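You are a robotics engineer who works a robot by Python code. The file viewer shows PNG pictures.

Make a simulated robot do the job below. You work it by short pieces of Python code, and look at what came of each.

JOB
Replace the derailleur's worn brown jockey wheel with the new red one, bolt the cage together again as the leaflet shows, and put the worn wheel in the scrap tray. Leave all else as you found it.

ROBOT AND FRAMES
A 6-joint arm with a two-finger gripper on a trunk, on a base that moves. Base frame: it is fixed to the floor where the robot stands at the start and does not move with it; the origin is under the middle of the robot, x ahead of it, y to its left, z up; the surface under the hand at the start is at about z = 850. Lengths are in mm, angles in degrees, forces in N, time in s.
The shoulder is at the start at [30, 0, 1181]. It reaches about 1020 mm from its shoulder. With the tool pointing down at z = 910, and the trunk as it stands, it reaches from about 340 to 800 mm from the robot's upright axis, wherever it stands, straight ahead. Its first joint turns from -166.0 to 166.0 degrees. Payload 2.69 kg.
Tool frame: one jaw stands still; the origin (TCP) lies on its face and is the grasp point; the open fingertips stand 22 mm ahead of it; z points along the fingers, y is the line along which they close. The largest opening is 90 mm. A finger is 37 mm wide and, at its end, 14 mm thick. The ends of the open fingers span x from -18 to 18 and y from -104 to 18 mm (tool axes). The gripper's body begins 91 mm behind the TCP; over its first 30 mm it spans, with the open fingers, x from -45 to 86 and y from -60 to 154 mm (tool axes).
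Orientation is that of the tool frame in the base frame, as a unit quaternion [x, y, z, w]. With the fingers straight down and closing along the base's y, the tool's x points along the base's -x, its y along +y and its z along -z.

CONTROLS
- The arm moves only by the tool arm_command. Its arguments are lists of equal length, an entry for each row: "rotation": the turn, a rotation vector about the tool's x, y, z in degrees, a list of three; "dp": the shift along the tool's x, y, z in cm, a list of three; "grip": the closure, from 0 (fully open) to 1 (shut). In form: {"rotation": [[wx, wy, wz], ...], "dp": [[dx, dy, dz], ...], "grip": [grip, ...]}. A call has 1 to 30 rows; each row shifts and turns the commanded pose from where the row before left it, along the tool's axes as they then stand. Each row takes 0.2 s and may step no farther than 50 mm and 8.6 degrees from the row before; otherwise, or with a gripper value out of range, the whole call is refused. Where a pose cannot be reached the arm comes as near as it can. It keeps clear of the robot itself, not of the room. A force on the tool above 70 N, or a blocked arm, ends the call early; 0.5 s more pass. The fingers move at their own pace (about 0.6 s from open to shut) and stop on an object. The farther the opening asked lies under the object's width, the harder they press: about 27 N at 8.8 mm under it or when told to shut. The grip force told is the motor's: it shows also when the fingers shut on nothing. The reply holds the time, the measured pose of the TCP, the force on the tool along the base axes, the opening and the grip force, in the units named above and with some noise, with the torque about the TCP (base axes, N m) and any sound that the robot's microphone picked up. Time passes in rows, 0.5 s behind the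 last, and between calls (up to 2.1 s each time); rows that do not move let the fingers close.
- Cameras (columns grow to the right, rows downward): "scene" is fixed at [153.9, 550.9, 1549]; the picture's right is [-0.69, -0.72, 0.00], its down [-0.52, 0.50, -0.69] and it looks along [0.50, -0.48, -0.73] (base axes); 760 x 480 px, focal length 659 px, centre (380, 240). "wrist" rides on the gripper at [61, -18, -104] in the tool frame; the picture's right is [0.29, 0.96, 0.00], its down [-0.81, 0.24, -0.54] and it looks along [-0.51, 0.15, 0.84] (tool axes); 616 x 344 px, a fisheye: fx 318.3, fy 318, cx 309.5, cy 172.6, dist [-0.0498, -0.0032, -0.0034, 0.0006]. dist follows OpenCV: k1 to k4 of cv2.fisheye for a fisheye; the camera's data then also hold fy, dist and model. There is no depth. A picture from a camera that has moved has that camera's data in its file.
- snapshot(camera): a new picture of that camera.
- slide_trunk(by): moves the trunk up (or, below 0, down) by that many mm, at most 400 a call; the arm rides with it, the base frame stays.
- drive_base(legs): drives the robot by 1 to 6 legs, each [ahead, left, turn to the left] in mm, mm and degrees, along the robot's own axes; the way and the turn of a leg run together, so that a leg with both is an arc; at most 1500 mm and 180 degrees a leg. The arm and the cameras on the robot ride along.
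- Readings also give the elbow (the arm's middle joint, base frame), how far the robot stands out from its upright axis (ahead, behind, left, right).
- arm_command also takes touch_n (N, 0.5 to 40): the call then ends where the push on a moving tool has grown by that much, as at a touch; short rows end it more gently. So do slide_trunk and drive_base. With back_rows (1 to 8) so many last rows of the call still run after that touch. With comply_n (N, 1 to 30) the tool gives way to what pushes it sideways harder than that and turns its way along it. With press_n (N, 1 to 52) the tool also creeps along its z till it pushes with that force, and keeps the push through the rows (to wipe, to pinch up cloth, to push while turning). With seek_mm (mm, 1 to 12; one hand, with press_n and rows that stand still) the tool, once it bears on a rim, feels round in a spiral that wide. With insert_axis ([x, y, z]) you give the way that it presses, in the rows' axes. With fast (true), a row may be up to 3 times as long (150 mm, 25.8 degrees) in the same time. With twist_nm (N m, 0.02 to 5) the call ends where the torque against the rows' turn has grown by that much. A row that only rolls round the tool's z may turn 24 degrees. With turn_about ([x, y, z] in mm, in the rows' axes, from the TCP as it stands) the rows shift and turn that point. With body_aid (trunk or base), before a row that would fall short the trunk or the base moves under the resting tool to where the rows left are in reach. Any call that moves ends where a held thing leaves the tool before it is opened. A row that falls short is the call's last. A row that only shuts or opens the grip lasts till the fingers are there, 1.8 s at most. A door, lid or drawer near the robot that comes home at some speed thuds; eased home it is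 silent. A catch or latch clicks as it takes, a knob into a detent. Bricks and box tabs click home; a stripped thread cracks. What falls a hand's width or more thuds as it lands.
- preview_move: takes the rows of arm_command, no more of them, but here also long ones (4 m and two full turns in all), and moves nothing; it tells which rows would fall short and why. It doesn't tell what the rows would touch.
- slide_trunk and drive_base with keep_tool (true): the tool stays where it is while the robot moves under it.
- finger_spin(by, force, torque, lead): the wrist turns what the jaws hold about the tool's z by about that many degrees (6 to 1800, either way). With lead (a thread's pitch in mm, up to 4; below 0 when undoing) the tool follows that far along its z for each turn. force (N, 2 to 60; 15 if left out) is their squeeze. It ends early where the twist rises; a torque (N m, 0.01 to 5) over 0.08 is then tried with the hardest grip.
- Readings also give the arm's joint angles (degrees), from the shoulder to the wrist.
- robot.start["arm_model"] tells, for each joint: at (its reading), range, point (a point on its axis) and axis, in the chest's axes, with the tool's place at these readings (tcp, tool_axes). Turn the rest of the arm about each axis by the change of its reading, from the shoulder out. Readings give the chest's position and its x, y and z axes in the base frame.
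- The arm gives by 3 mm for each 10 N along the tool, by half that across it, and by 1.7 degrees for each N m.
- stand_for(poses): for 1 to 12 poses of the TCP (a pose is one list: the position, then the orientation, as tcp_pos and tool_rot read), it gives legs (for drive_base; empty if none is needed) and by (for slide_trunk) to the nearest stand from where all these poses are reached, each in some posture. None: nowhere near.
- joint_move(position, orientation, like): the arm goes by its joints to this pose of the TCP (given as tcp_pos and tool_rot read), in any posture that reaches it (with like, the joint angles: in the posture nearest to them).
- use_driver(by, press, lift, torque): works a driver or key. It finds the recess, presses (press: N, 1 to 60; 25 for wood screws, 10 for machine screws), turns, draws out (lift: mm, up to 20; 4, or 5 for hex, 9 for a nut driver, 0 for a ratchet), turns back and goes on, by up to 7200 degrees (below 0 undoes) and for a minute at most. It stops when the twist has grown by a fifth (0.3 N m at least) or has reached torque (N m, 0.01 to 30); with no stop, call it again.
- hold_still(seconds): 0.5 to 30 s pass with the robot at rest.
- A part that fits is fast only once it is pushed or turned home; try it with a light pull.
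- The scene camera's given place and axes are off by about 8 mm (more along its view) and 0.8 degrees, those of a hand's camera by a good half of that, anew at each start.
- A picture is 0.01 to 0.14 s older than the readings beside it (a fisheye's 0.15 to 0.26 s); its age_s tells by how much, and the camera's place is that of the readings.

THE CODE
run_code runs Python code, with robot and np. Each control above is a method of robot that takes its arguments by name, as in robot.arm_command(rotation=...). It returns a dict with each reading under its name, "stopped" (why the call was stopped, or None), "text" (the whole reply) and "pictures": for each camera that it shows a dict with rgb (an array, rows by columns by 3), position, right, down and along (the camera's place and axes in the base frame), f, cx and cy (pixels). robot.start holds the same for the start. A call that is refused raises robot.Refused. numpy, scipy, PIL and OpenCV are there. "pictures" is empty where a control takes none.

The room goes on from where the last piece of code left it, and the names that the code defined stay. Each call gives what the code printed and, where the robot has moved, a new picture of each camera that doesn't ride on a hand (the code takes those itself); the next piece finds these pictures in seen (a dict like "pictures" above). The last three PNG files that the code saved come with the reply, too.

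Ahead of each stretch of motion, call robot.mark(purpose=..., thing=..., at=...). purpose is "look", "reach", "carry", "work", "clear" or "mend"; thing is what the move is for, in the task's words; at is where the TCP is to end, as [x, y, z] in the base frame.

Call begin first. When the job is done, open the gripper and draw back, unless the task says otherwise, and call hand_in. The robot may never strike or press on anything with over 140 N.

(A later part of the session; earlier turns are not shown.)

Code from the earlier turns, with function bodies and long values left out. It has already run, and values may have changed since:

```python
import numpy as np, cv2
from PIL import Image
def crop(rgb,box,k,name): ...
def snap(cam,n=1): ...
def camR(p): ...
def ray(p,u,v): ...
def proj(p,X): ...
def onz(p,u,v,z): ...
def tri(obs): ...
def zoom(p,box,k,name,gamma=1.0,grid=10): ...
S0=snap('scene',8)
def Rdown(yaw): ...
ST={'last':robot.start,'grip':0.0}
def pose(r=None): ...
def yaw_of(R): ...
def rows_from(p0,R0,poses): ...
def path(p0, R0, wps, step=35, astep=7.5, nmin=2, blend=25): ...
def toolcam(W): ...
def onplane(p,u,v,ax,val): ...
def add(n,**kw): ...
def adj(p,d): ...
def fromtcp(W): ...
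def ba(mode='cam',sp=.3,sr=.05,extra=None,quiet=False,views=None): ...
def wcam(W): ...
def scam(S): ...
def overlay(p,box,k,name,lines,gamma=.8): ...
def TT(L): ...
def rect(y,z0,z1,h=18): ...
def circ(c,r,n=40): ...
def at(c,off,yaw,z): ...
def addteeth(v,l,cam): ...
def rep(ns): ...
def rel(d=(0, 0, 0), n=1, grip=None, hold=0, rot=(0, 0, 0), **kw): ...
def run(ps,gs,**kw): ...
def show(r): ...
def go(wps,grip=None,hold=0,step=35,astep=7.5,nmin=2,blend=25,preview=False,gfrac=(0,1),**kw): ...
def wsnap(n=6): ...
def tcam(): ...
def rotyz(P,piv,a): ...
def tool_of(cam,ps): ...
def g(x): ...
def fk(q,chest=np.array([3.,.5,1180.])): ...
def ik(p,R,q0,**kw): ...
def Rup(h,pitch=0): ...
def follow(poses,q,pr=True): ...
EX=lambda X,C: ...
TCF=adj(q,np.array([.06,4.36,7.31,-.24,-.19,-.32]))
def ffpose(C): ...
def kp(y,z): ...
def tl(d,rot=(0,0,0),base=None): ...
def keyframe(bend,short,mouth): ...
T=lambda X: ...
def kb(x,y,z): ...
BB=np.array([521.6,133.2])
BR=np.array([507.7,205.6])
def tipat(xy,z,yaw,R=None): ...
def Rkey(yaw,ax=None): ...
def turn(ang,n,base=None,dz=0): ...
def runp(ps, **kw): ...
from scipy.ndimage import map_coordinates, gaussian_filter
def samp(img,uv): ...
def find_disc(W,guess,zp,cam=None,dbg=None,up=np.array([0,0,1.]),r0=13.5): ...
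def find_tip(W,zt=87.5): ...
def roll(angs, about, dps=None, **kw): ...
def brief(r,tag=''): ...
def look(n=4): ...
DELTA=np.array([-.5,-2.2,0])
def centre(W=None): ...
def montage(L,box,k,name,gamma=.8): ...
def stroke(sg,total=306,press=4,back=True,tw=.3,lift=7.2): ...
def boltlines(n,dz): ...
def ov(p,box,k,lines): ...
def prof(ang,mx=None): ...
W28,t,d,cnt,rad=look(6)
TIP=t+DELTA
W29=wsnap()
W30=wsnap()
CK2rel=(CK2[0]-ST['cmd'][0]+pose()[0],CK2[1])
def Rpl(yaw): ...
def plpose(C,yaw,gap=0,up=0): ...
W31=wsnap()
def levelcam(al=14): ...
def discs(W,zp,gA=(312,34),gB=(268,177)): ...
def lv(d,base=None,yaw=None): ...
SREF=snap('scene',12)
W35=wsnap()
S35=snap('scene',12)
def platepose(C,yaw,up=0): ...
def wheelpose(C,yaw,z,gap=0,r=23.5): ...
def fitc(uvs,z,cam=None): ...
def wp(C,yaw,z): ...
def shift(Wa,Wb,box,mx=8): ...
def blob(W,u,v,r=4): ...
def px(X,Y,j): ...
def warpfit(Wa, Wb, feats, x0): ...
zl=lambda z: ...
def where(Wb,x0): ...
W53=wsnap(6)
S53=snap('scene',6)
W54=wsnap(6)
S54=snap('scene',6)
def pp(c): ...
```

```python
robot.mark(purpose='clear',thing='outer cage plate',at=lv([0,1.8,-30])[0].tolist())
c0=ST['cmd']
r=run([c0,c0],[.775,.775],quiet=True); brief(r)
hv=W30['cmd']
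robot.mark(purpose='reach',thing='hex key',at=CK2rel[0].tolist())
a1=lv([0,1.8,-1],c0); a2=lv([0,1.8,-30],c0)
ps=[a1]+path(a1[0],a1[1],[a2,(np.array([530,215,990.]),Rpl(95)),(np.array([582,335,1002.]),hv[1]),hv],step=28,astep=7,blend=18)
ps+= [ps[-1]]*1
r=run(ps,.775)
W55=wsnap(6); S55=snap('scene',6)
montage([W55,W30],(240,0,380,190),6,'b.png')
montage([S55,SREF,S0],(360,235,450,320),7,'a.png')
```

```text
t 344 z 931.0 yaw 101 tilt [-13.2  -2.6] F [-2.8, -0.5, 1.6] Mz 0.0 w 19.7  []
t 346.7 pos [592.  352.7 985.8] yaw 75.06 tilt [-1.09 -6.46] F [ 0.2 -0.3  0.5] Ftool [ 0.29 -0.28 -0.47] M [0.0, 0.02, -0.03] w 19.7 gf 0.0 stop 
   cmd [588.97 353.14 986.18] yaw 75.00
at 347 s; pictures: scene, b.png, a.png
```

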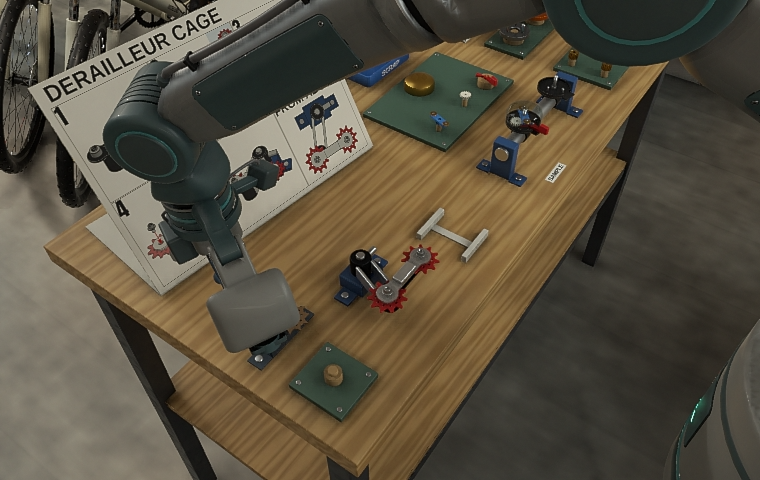

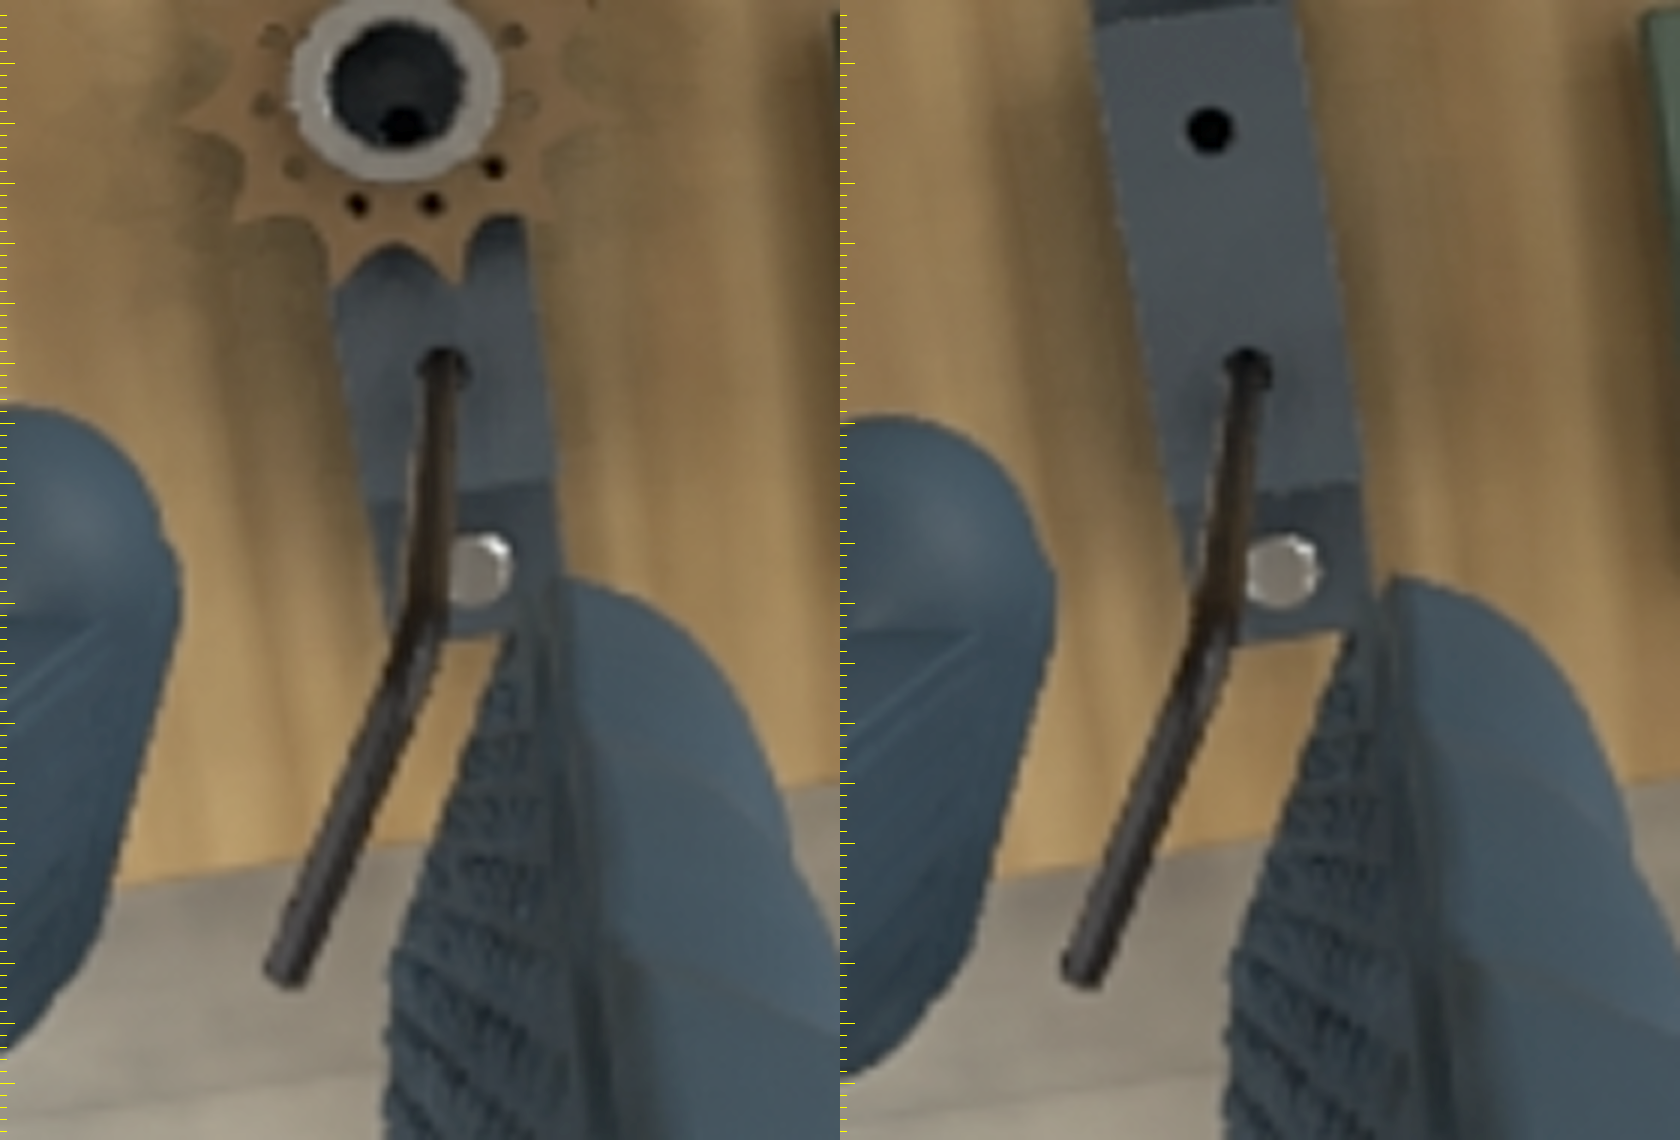

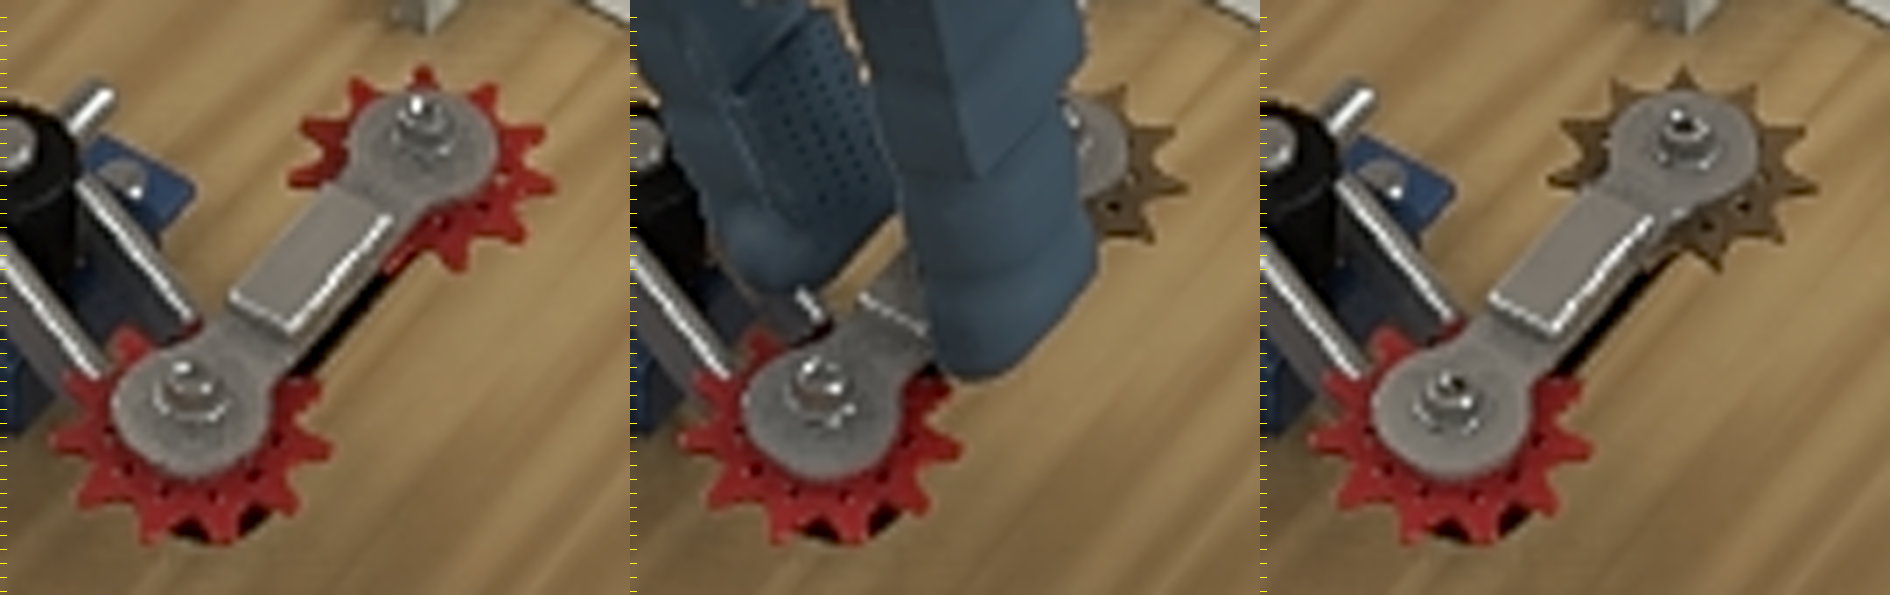

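```python
def keyline(W,v0,v1,ug0,ug1):
    l=gaussian_filter(W['rgb'].astype(float).mean(2),.4); out=[]
    for v in range(v0,v1):
        ug=ug0+(ug1-ug0)*(v-v0)/(v1-v0); uu=np.arange(ug-7,ug+7,.1); s=samp(l,np.c_[uu,uu*0+v]); th=(min(s[:10].mean(),s[-10:].mean())+s.min())/2+ .15*(min(s[:10].mean(),s[-10:].mean())-s.min())
        i=np.where(s<th)[0]; out.append([(uu[i[0]]+uu[i[-1]])/2,v,uu[i[-1]]-uu[i[0]]])
    return np.array(out)
for W_,du in ((W55,0),(W30,-7.5)):
    k_=keyline(W_,116,158,305.5+du,289+du); f_=np.polyfit(k_[:,1],k_[:,0],1); print(f_,k_[:,2].mean())
    for z_ in (40,41.5,43):
        b_=onplane(TCF,np.polyval(f_,103),103,2,z_); s_=onplane(TCF,np.polyval(f_,162.5),162.5,2,z_); print(z_,b_.round(2),s_.round(2),np.degrees(np.arctan2(*(b_-s_)[[1,0]])).round(2),np.linalg.norm(b_-s_).round(1))
print('mouth',onplane(TCF,313.3,61,2,121),onplane(TCF,307.5,61,2,121))
print('held key in W29'); zoom(W29,(260,50,350,240),6,'a.png')
k_=keyline(W29,190,218,297,284); f_=np.polyfit(k_[:,1],k_[:,0],1); print(onplane(TCF,np.polyval(f_,190),190,2,-4.5),onplane(TCF,np.polyval(f_,220),220,2,-4.5))
```

```text
[ -0.41 353.36] 9.03571428571634
40 [ 4.77  0.09 40.  ] [-29.88  -2.32  40.  ] 3.98 34.7
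41.5 [ 4.25  0.25 41.5 ] [-30.77  -2.18  41.5 ] 3.98 35.1
43 [ 3.73  0.42 43.  ] [-31.67  -2.05  43.  ] 3.98 35.5
[ -0.39 343.89] 8.811904761906765
40 [ 3.68 -3.5  40.  ] [-30.96  -5.88  40.  ] 3.94 34.7
41.5 [ 3.15 -3.37 41.5 ] [-31.87  -5.78  41.5 ] 3.94 35.1
43 [ 2.61 -3.24 43.  ] [-32.77  -5.68  43.  ] 3.94 35.5
mouth [  7.64   0.85 121.  ] [  6.45  -3.04 121.  ]
held key in W29
[-13.51   0.9   -4.5 ] [-29.92  -1.85  -4.5 ]
at 347 s; pictures: a.png
```

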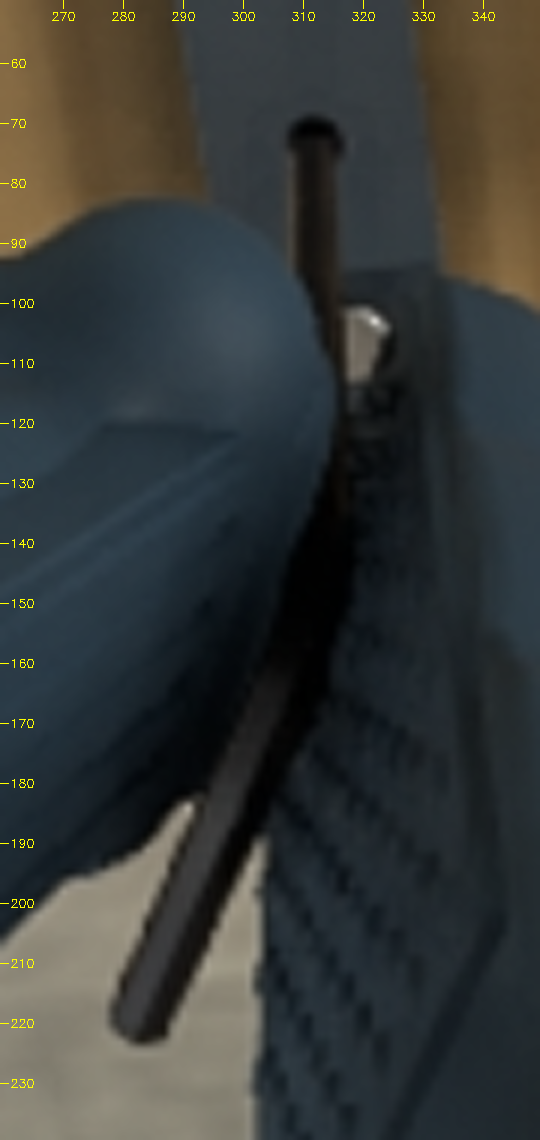

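```python
bend=np.array([4.25,.25,41.5]); sh_=np.array([-31.6,-2.05,42.9]); mo=np.array([7.5,.85,121.])
Rk=keyframe(bend,sh_,mo); print(np.degrees(Rk.as_rotvec()))
c0=ST['cmd']
def kp_(q): return (c0[0]+c0[1].apply(bend-Rk.apply(q)),c0[1]*Rk)
robot.mark(purpose='reach',thing='hex key',at=kp_([4.5,.8,-4.5])[0].tolist())
r=go([kp_([4.5,-3.5,27]),kp_([4.5,-3,-4.5])],step=12,blend=8,hold=2)
W56=wsnap(6)
montage([W56,W29],(250,50,350,240),6,'b.png')
k_=keyline(W56,185,212,287,276); print(k_[::5])
```

```text
[-0.36  2.35  3.68]
t 348.5 pos [587.1 348.1 940.6] yaw 71.61 tilt [-2.1  -8.42] F [-0.44 -0.1   0.37] Ftool [ 0.29  0.38 -0.33] M [-0.01, 0.03, 0.02] w 19.7 gf 0.1 stop 
   cmd [584.75 348.95 940.3 ] yaw 71.31
[[290.35 185.     5.3 ]
 [288.91 190.     4.5 ]
 [286.98 195.     4.1 ]
 [285.19 200.     3.8 ]
 [283.7  205.     2.9 ]
 [282.61 210.     1.  ]]
at 349 s; pictures: scene, b.png
```

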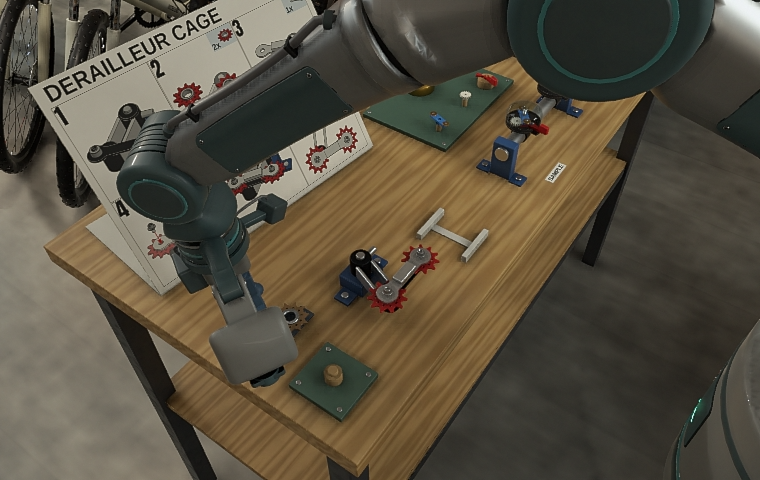

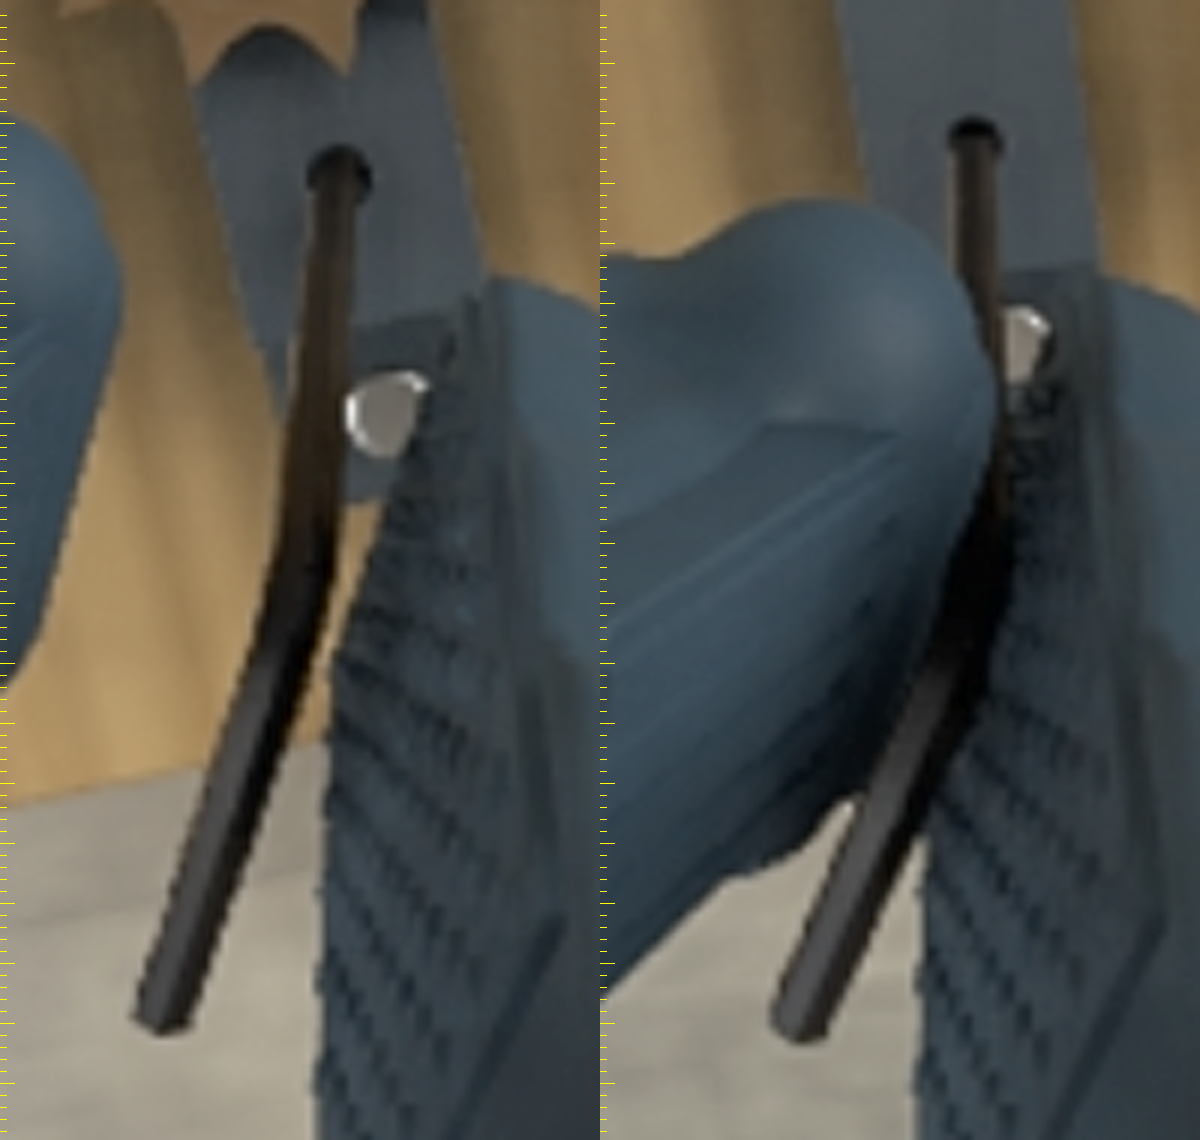

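```python
for uv,z_ in (((276.6,220),-4.5),((287,187),-4.5),((296,162),-4.5),((300.5,142),-3),((305,100),35),((305.7,78),75),((306.3,79),75)):
    print(uv,onplane(TCF,*uv,2,z_).round(2))
print('W29'); 
for uv,z_ in (((282.5,221),-4.5),((297,187),-4.5),((307,162),-4.5),((312,85),60),((312,73),87.5)):
    print(uv,onplane(TCF,*uv,2,z_).round(2))
```

```text
(276.6, 220) [-30.51  -3.68  -4.5 ]
(287, 187) [-13.52  -3.75  -4.5 ]
(296, 162) [-2.21 -3.46 -4.5 ]
(300.5, 142) [ 5.06 -3.96 -3.  ]
(305, 100) [ 7.08 -3.59 35.  ]
(305.7, 78) [ 6.31 -3.62 75.  ]
(306.3, 79) [ 5.83 -3.13 75.  ]
W29
(282.5, 221) [-30.3   -1.28  -4.5 ]
(297, 187) [-12.43  -0.22  -4.5 ]
(307, 162) [-1.09  0.23 -4.5 ]
(312, 85) [ 7.62 -0.37 60.  ]
(312, 73) [ 7.11 -0.09 87.5 ]
at 349 s; pictures: none, as the robot has not moved
```

```python
a1=tl([.8,-3.8,0]); a0=tl([.4,-2,0])
r=run([a0,a1,a1,a1,a1],[.8,.86,1,1,1])
W57=wsnap(6)
montage([W57,W29],(250,50,350,240),6,'b.png')
```

```text
t 350.1 pos [589.9 345.7 940.9] yaw 71.58 tilt [-2.51 -8.43] F [-1.17 -0.74 -0.13] Ftool [1.04 0.88 0.29] M [-0.02, 0.11, -0.03] w 4.2 gf 25.0 stop 
   cmd [588.09 346.98 940.43] yaw 71.31
at 350 s; pictures: scene, b.png
```

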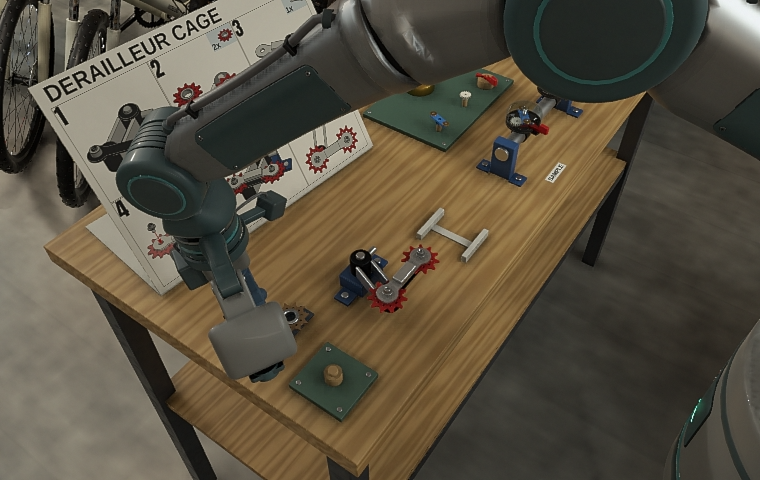

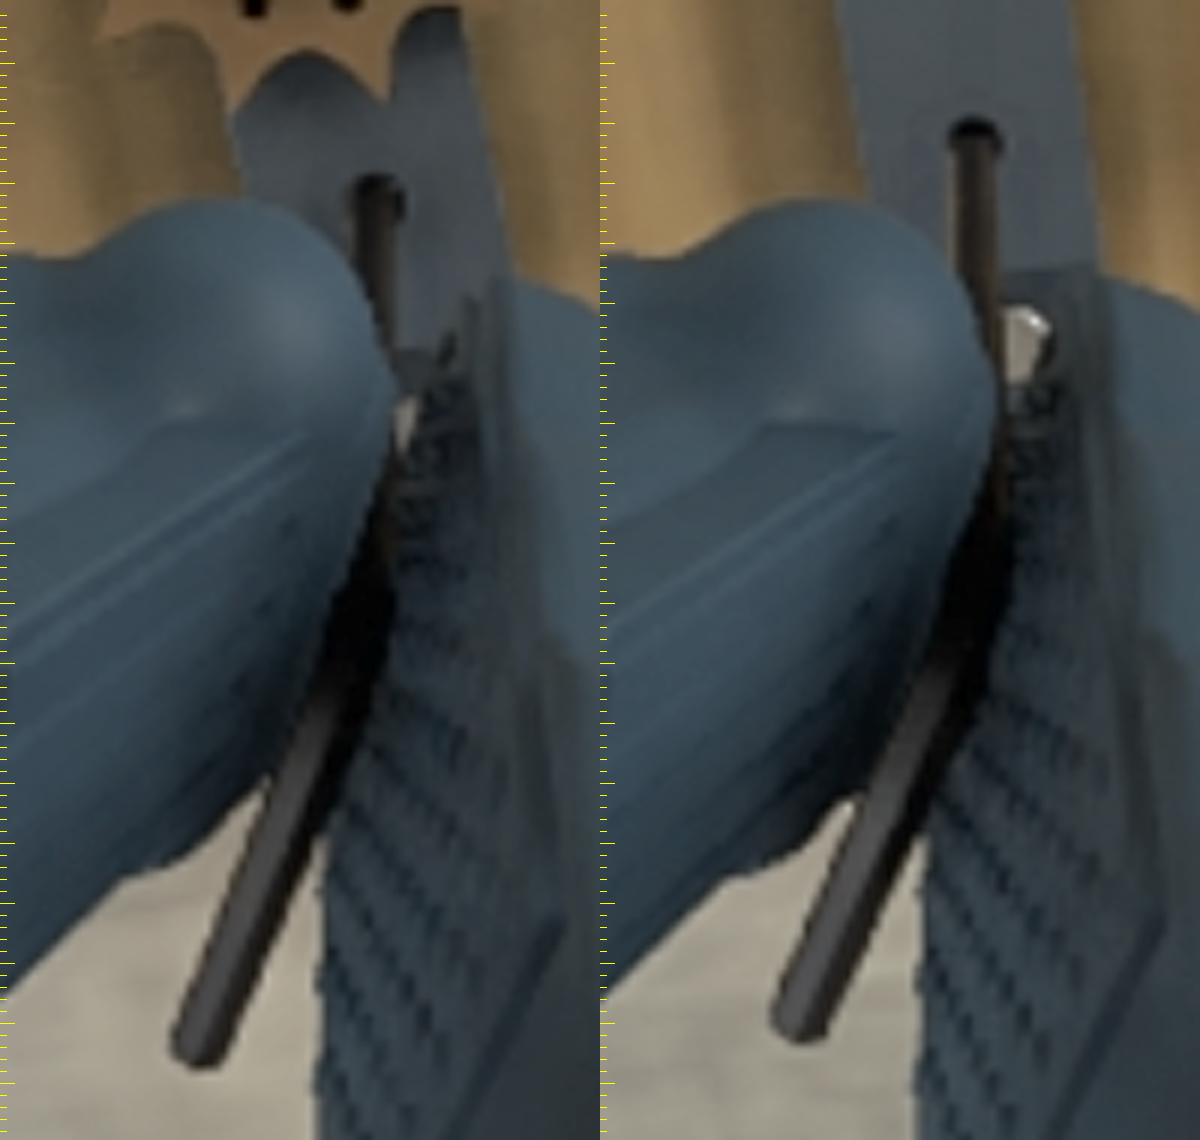

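```python
print(BR,BB,TIP)
tg=tipat(BR,933.5,175); print(pp(tg))
a1=tl([0,0,-22]); a2=(a1[0]+[-4,-8,35],Rdown(80))
wps=[a1,a2,tipat([555,275],943,115),tipat([515,220],948,165),tipat(BR,943,175),tg]
print(go(wps,preview=True,step=25,astep=8,blend=15))
robot.mark(purpose='carry',thing='hex key to the first cage bolt',at=tg[0].tolist())
r=go(wps,step=25,astep=8,blend=15,hold=2)
W58,t,d,cnt,rad=look(6); print(t,d,cnt,rad,find_tip(W58))
S58=snap('scene',6)
zoom(W58,(260,20,370,130),9,'b.png'); zoom(S58,(350,220,440,320),9,'a.png')
```

```text
[507.7 205.6] [521.6 133.2] [ 4.96 -1.75 87.5 ]
(array([ 502.6 ,  204.29, 1021.  ]), np.float64(175.0), array([0., 0.]))
every row is in reach
t 354.0 pos [ 503.1  203.4 1019.8] yaw 174.73 tilt [ 0.8  -0.15] F [ 0.09 -0.22  0.04] Ftool [ 0.11  0.21 -0.04] M [0.05, -0.03, -0.03] w 4.2 gf 24.9 stop 
   cmd [ 502.6   204.29 1021.  ] yaw 175.00
[ 3.16 -0.04 87.5 ] [  3.18  -1.1  101.6 ] 46 13.560001821321347 (array([ 3.16, -0.04, 87.5 ]), (np.float64(310.2), np.float64(75.8)))
at 354 s; pictures: scene, b.png, a.png
```

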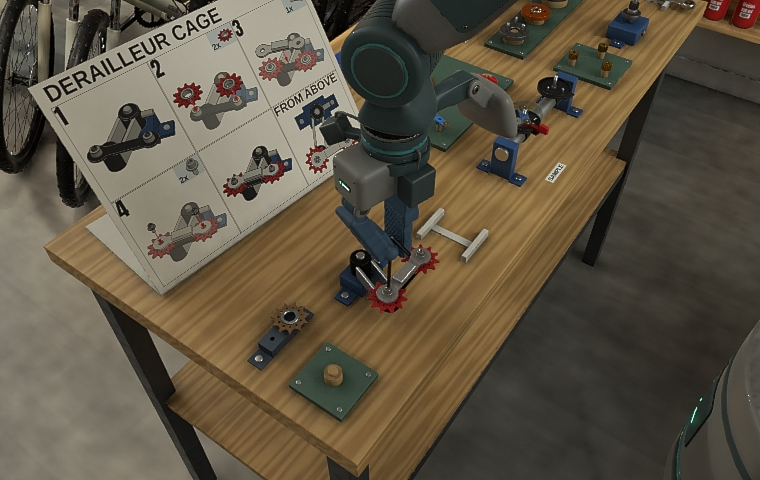

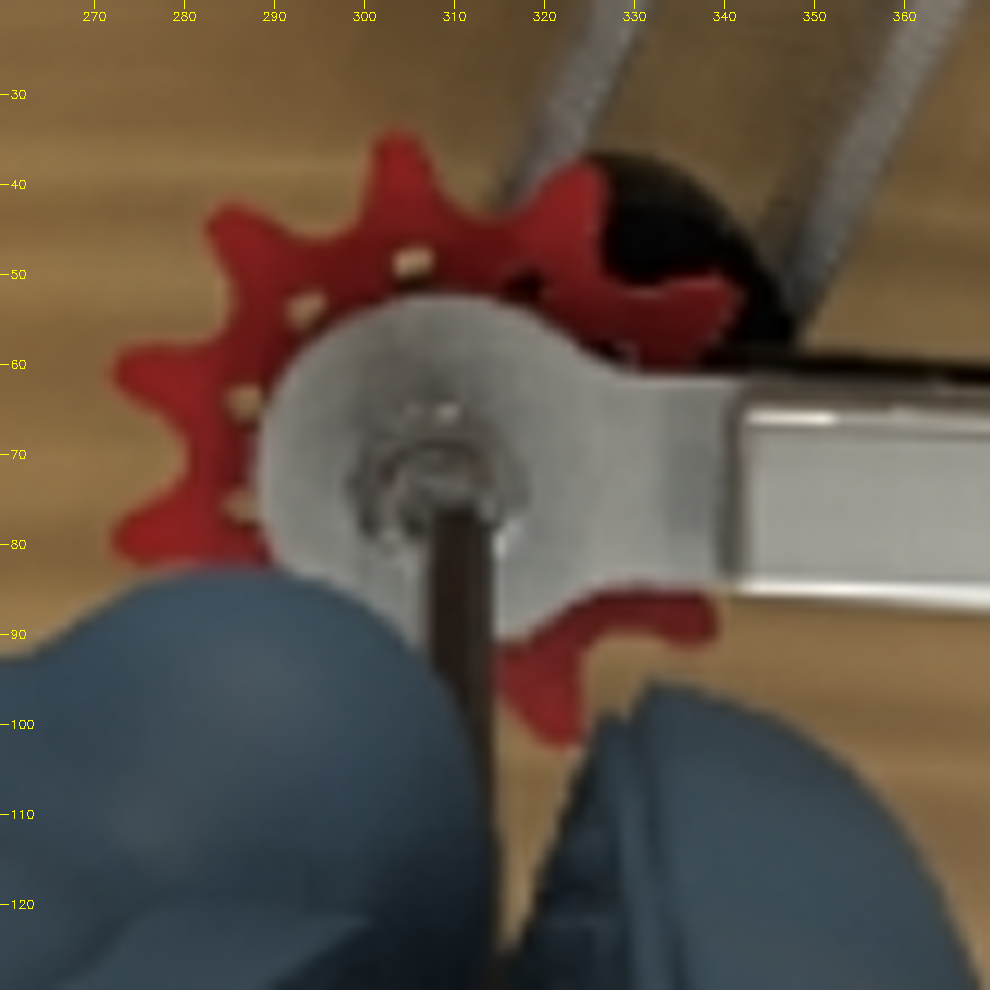

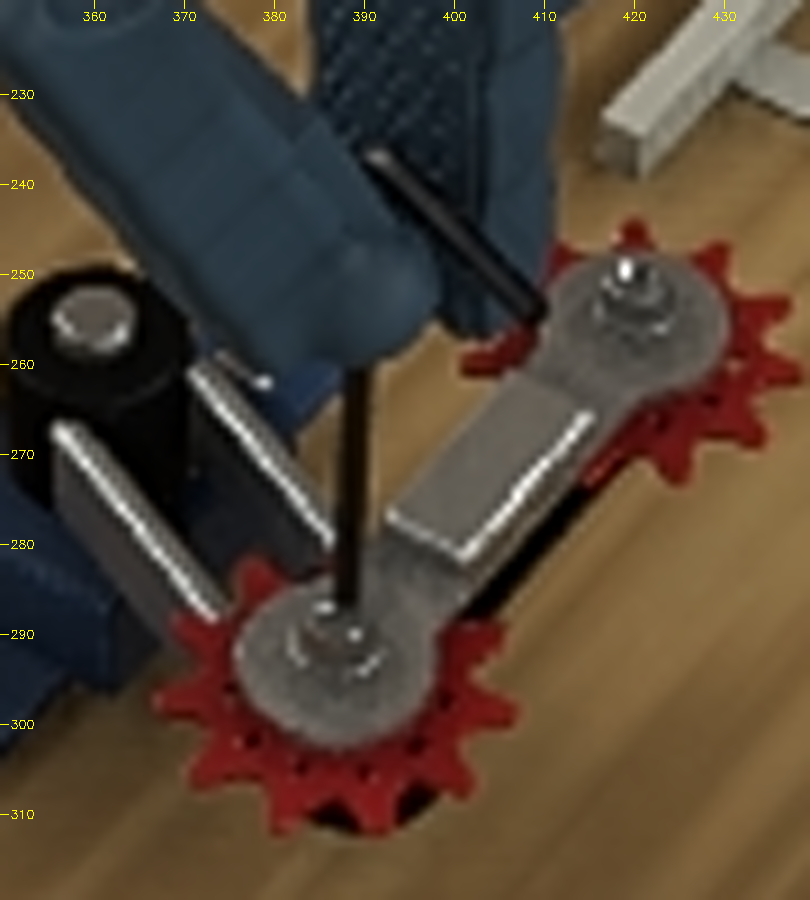

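```python
def headov(W,d,hz,name,box=(292,56,328,92),k=24):
    x0,y0,x1,y1=box; im=cv2.resize(W['rgb'][y0:y1,x0:x1],None,fx=k,fy=k,interpolation=cv2.INTER_CUBIC); im=np.clip((im.astype(float)-40)*1.7,0,255).astype(np.uint8).copy()
    a=np.radians(np.arange(0,360,12))
    for r_,h_,col in ((4.25,hz,(0,255,0)),(6,hz-5.3,(0,255,255))):
        for u,v in proj(TCF,np.c_[d[0]+r_*np.cos(a),d[1]+r_*np.sin(a),d[2]-h_+0*a]): cv2.circle(im,(int((u-x0+.5)*k),int((v-y0+.5)*k)),2,col,-1)
    if name: Image.fromarray(im).save(name)
    return im
W58=wsnap(12)
headov(W58,d,9.8,'b.png')
```

```text
at 354 s; pictures: b.png
```

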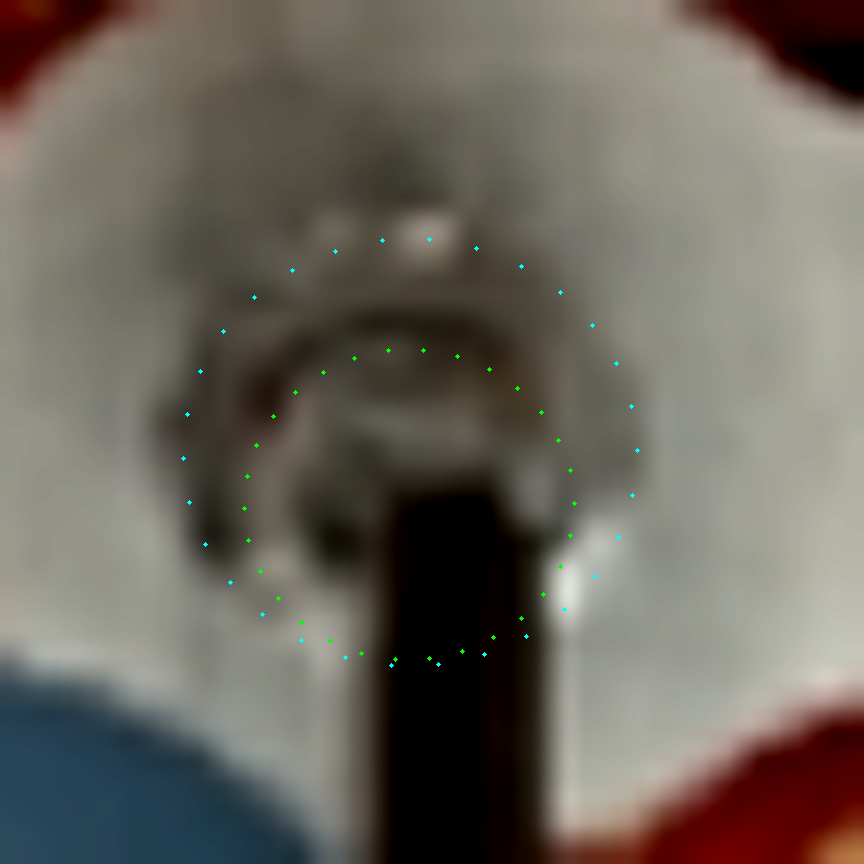

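```python
ST['ab']=t+DELTA
robot.mark(purpose='work',thing='first cage bolt (screw in with the hex key)',at=(ST['cmd'][0]-[0,0,10]).tolist())
r=stroke(-1,back=False,tw=.2); show(r)
W59=wsnap(8); S59=snap('scene',6)
zoom(W59,(260,20,370,130),9,'b.png'); zoom(S59,(350,220,440,320),9,'a.png')
```

```text
tip [ 3.16 -0.04] off [ 0.39 -1.26] z 1019.8 > 1015.3 > 1013.3 | t 360 z 1013.3 yaw -131 tilt [1.  0.1] F [1.1, -0.6, 1.2] Mz 0.01 w 4.2  []
t 359.9 pos [ 508.2  202.8 1013.3] yaw -131.23 tilt [0.98 0.07] F [ 1.1 -0.6  1.2] Ftool [ 0.29  1.24 -1.18] M [0.01, -0.12, 0.01] w 4.2 gf 24.6 stop
at 360 s; pictures: scene, b.png, a.png
```

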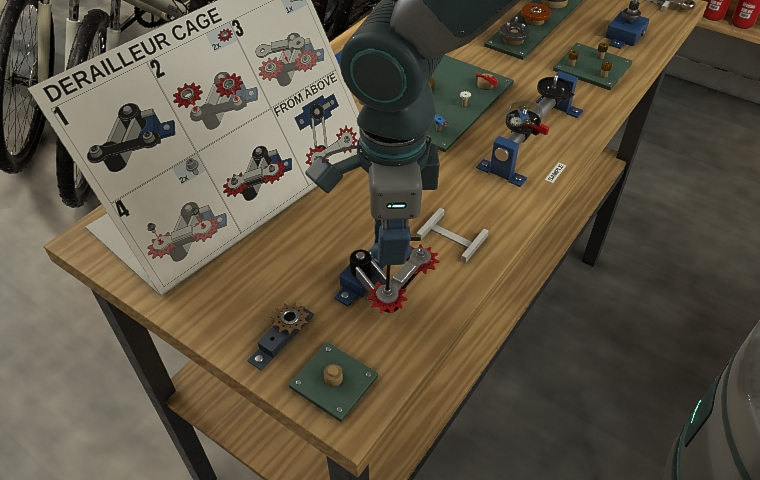

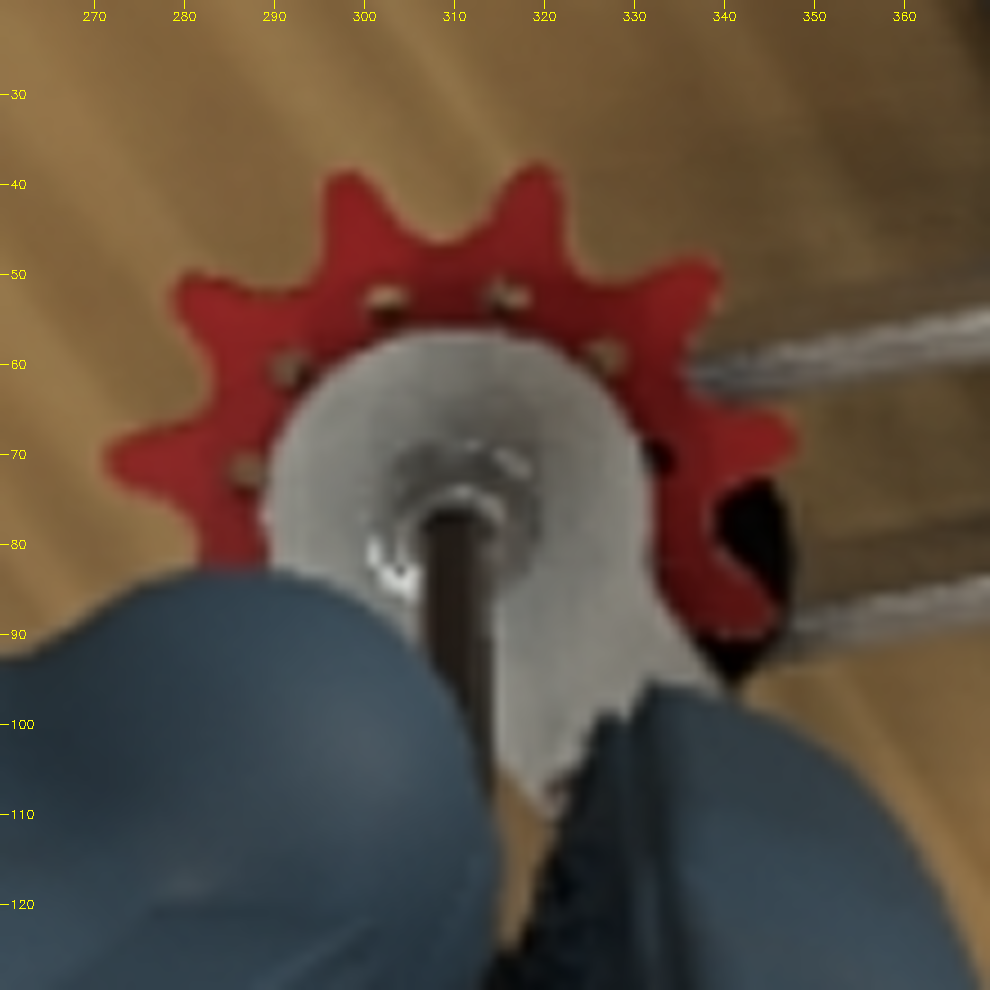

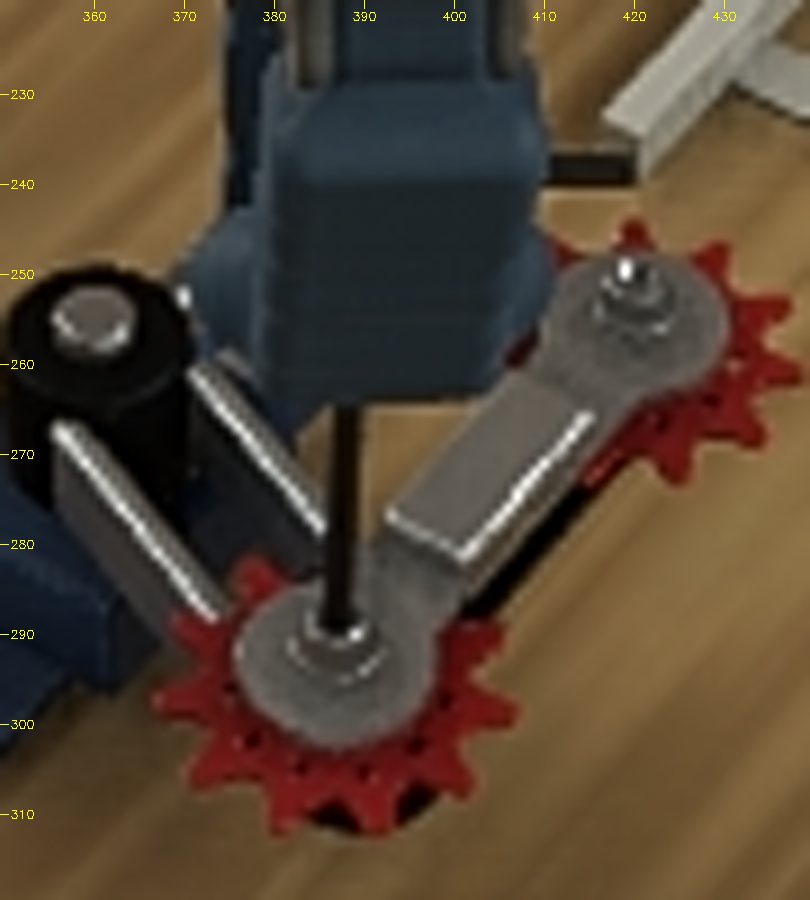

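```python
def windback(sg,total=306,lift=7.2):
    pf=prof(-sg*total); return roll([0,0]+pf+[0],ST['ab'],[[0,0,-3],[0,0,3-lift]]+[[0,0,0]]*(len(pf)+1))
r=windback(-1,lift=6); brief(r)
SA=snap('scene',8); WA=wsnap(8)
r=stroke(-1,back=False,tw=.2); show(r)
SBb=snap('scene',8)
montage([S58,SA,SBb,S0],(374,276,400,304),17,'a.png')
```

```text
t 364 z 1017.8 yaw 175 tilt [0.5 0.1] F [-0.7, -0.3, 0.8] Mz 0.01 w 4.2  []
tip [ 2.98 -0.18] off [0.24 0.72] z 1017.8 > 1012.8 > 1012.3 | t 369 z 1012.3 yaw -131 tilt [0.8 0.1] F [-0.5, 0.1, 5.3] Mz 0.02 w 4.2  []
t 368.7 pos [ 507.6  203.7 1012.3] yaw -131.33 tilt [0.83 0.12] F [-0.5  0.1  5.3] Ftool [-0.2  -0.39 -5.31] M [-0.02, 0.04, 0.02] w 4.2 gf 24.5 stop
at 369 s; pictures: scene, a.png
```

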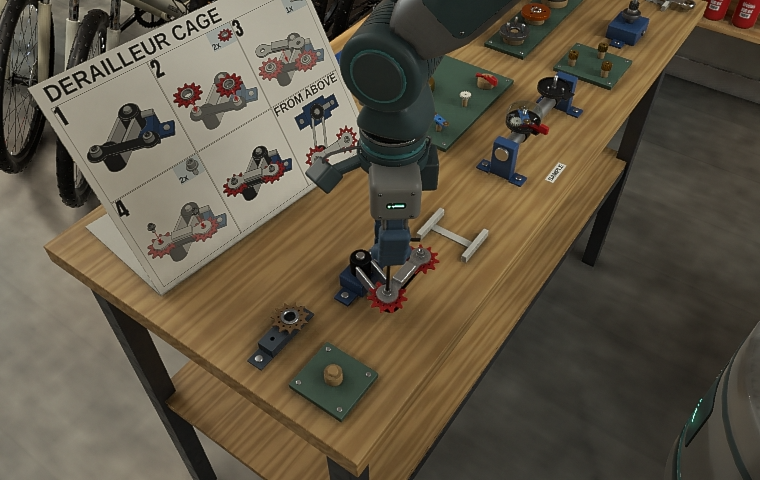

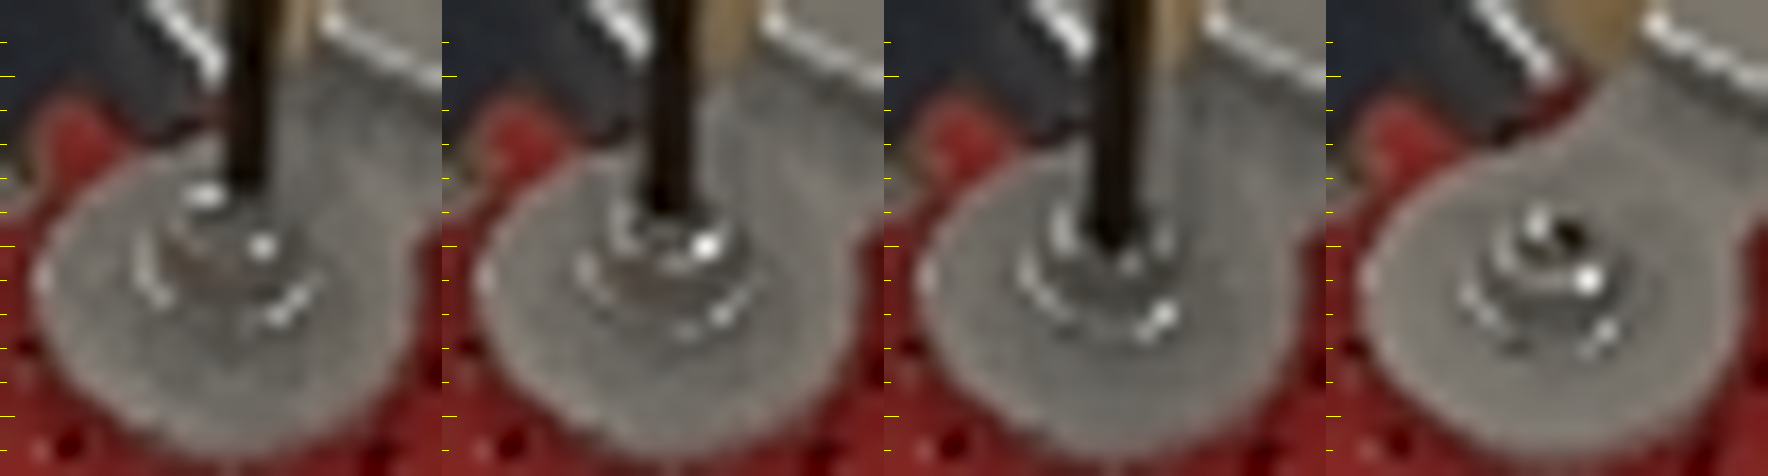

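```python
L_=[]
for i in range(3):
    r=windback(-1,lift=6.5)
    r=stroke(-1,back=False,tw=.2); L_.append(snap('scene',8))
    if r['stopped']: break
show(r)
montage(L_+[S0],(374,276,400,304),17,'a.png')
```

```text
tip [ 2.6 -0.3] off [0.57 0.16] z 1017.5 > 1012.7 > 1011.4 | t 378 z 1011.4 yaw -131 tilt [0.9 0. ] F [0.3, 0.8, 4.0] Mz 0.06 w 4.2  []
tip [ 2.32 -0.35] off [-0.46  0.04] z 1016.9 > 1012.8 > 1011.1 | t 387 z 1011.1 yaw -131 tilt [1.1 0. ] F [1.0, 1.4, 4.2] Mz 0.03 w 4.2  []
tip [ 1.95 -0.24] off [0.81 0.23] z 1017.1 > 1012.1 > 1010.8 | t 396 z 1010.8 yaw -90 tilt [0.6 0.2] F [0.1, 1.4, 0.7] Mz 0.0 w 4.2 stopped in row 12: the torque grew by the amount asked; the  []
t 395.6 pos [ 509.9  205.6 1010.8] yaw -90.24 tilt [0.65 0.16] F [0.1 1.4 0.7] Ftool [ 1.4   0.1  -0.69] M [0.08, -0.06, 0.0] w 4.2 gf 24.1 stop stopped in row 12: the torque grew by the amount asked; the commanded
at 396 s; pictures: scene, a.png
```

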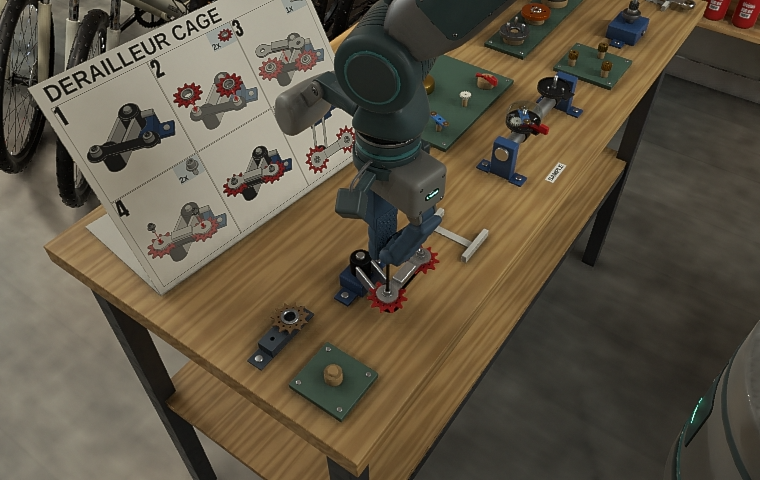

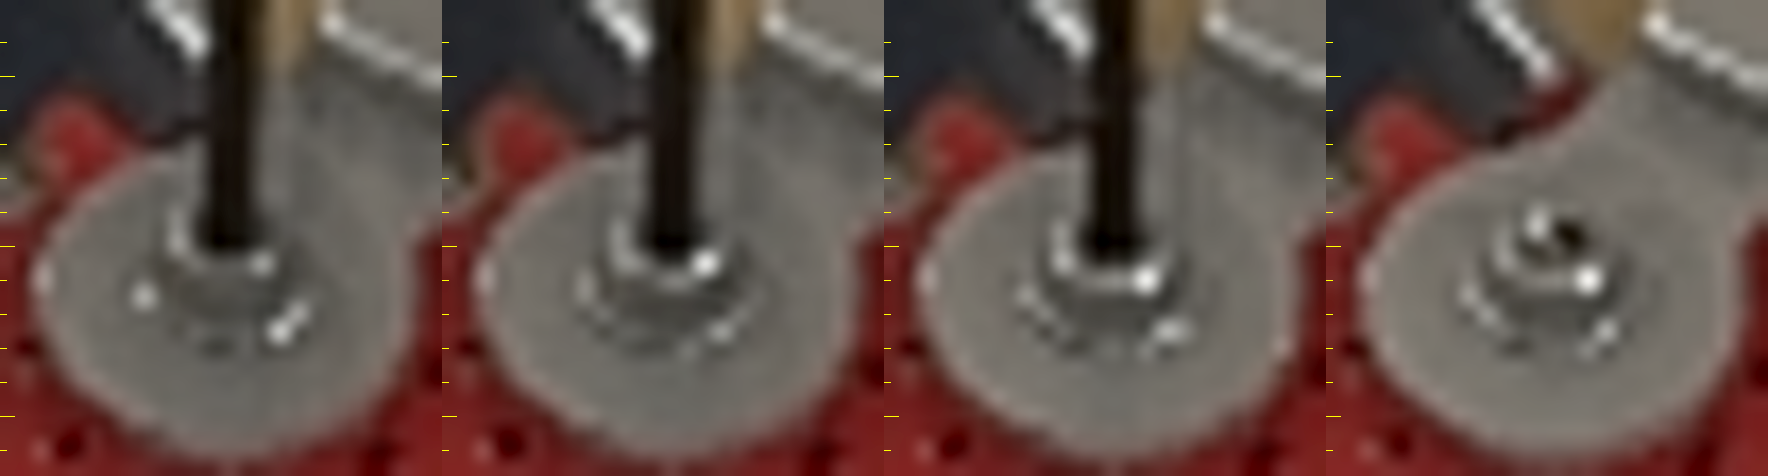

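```python
print(r['stopped']); print(pp(ST['cmd']))
y0=yaw_of(pose()[1])
r=roll([-2.5]*10,ST['ab'],press_n=4,twist_nm=.2); show(r); print(r['stopped'],'turned',yaw_of(pose()[1])-y0)
W60=wsnap(8); montage([W60,W59],(260,30,360,240),5,'b.png')
```

```text
stopped in row 12: the torque grew by the amount asked; the commanded pose is now the measured one
(array([ 508.25,  205.12, 1010.8 ]), np.float64(-90.24), array([0., 0.]))
t 397.3 pos [ 509.8  205.2 1010.5] yaw -101.93 tilt [0.34 0.13] F [1.2 0.9 0.8] Ftool [ 1.13  0.99 -0.79] M [-0.05, 0.08, 0.12] w 4.2 gf 24.6 stop stopped in row 7: the torque grew by the amount asked; the commanded p
stopped in row 7: the torque grew by the amount asked; the commanded pose is now the measured one turned -11.68562045648595
at 397 s; pictures: scene, b.png
```

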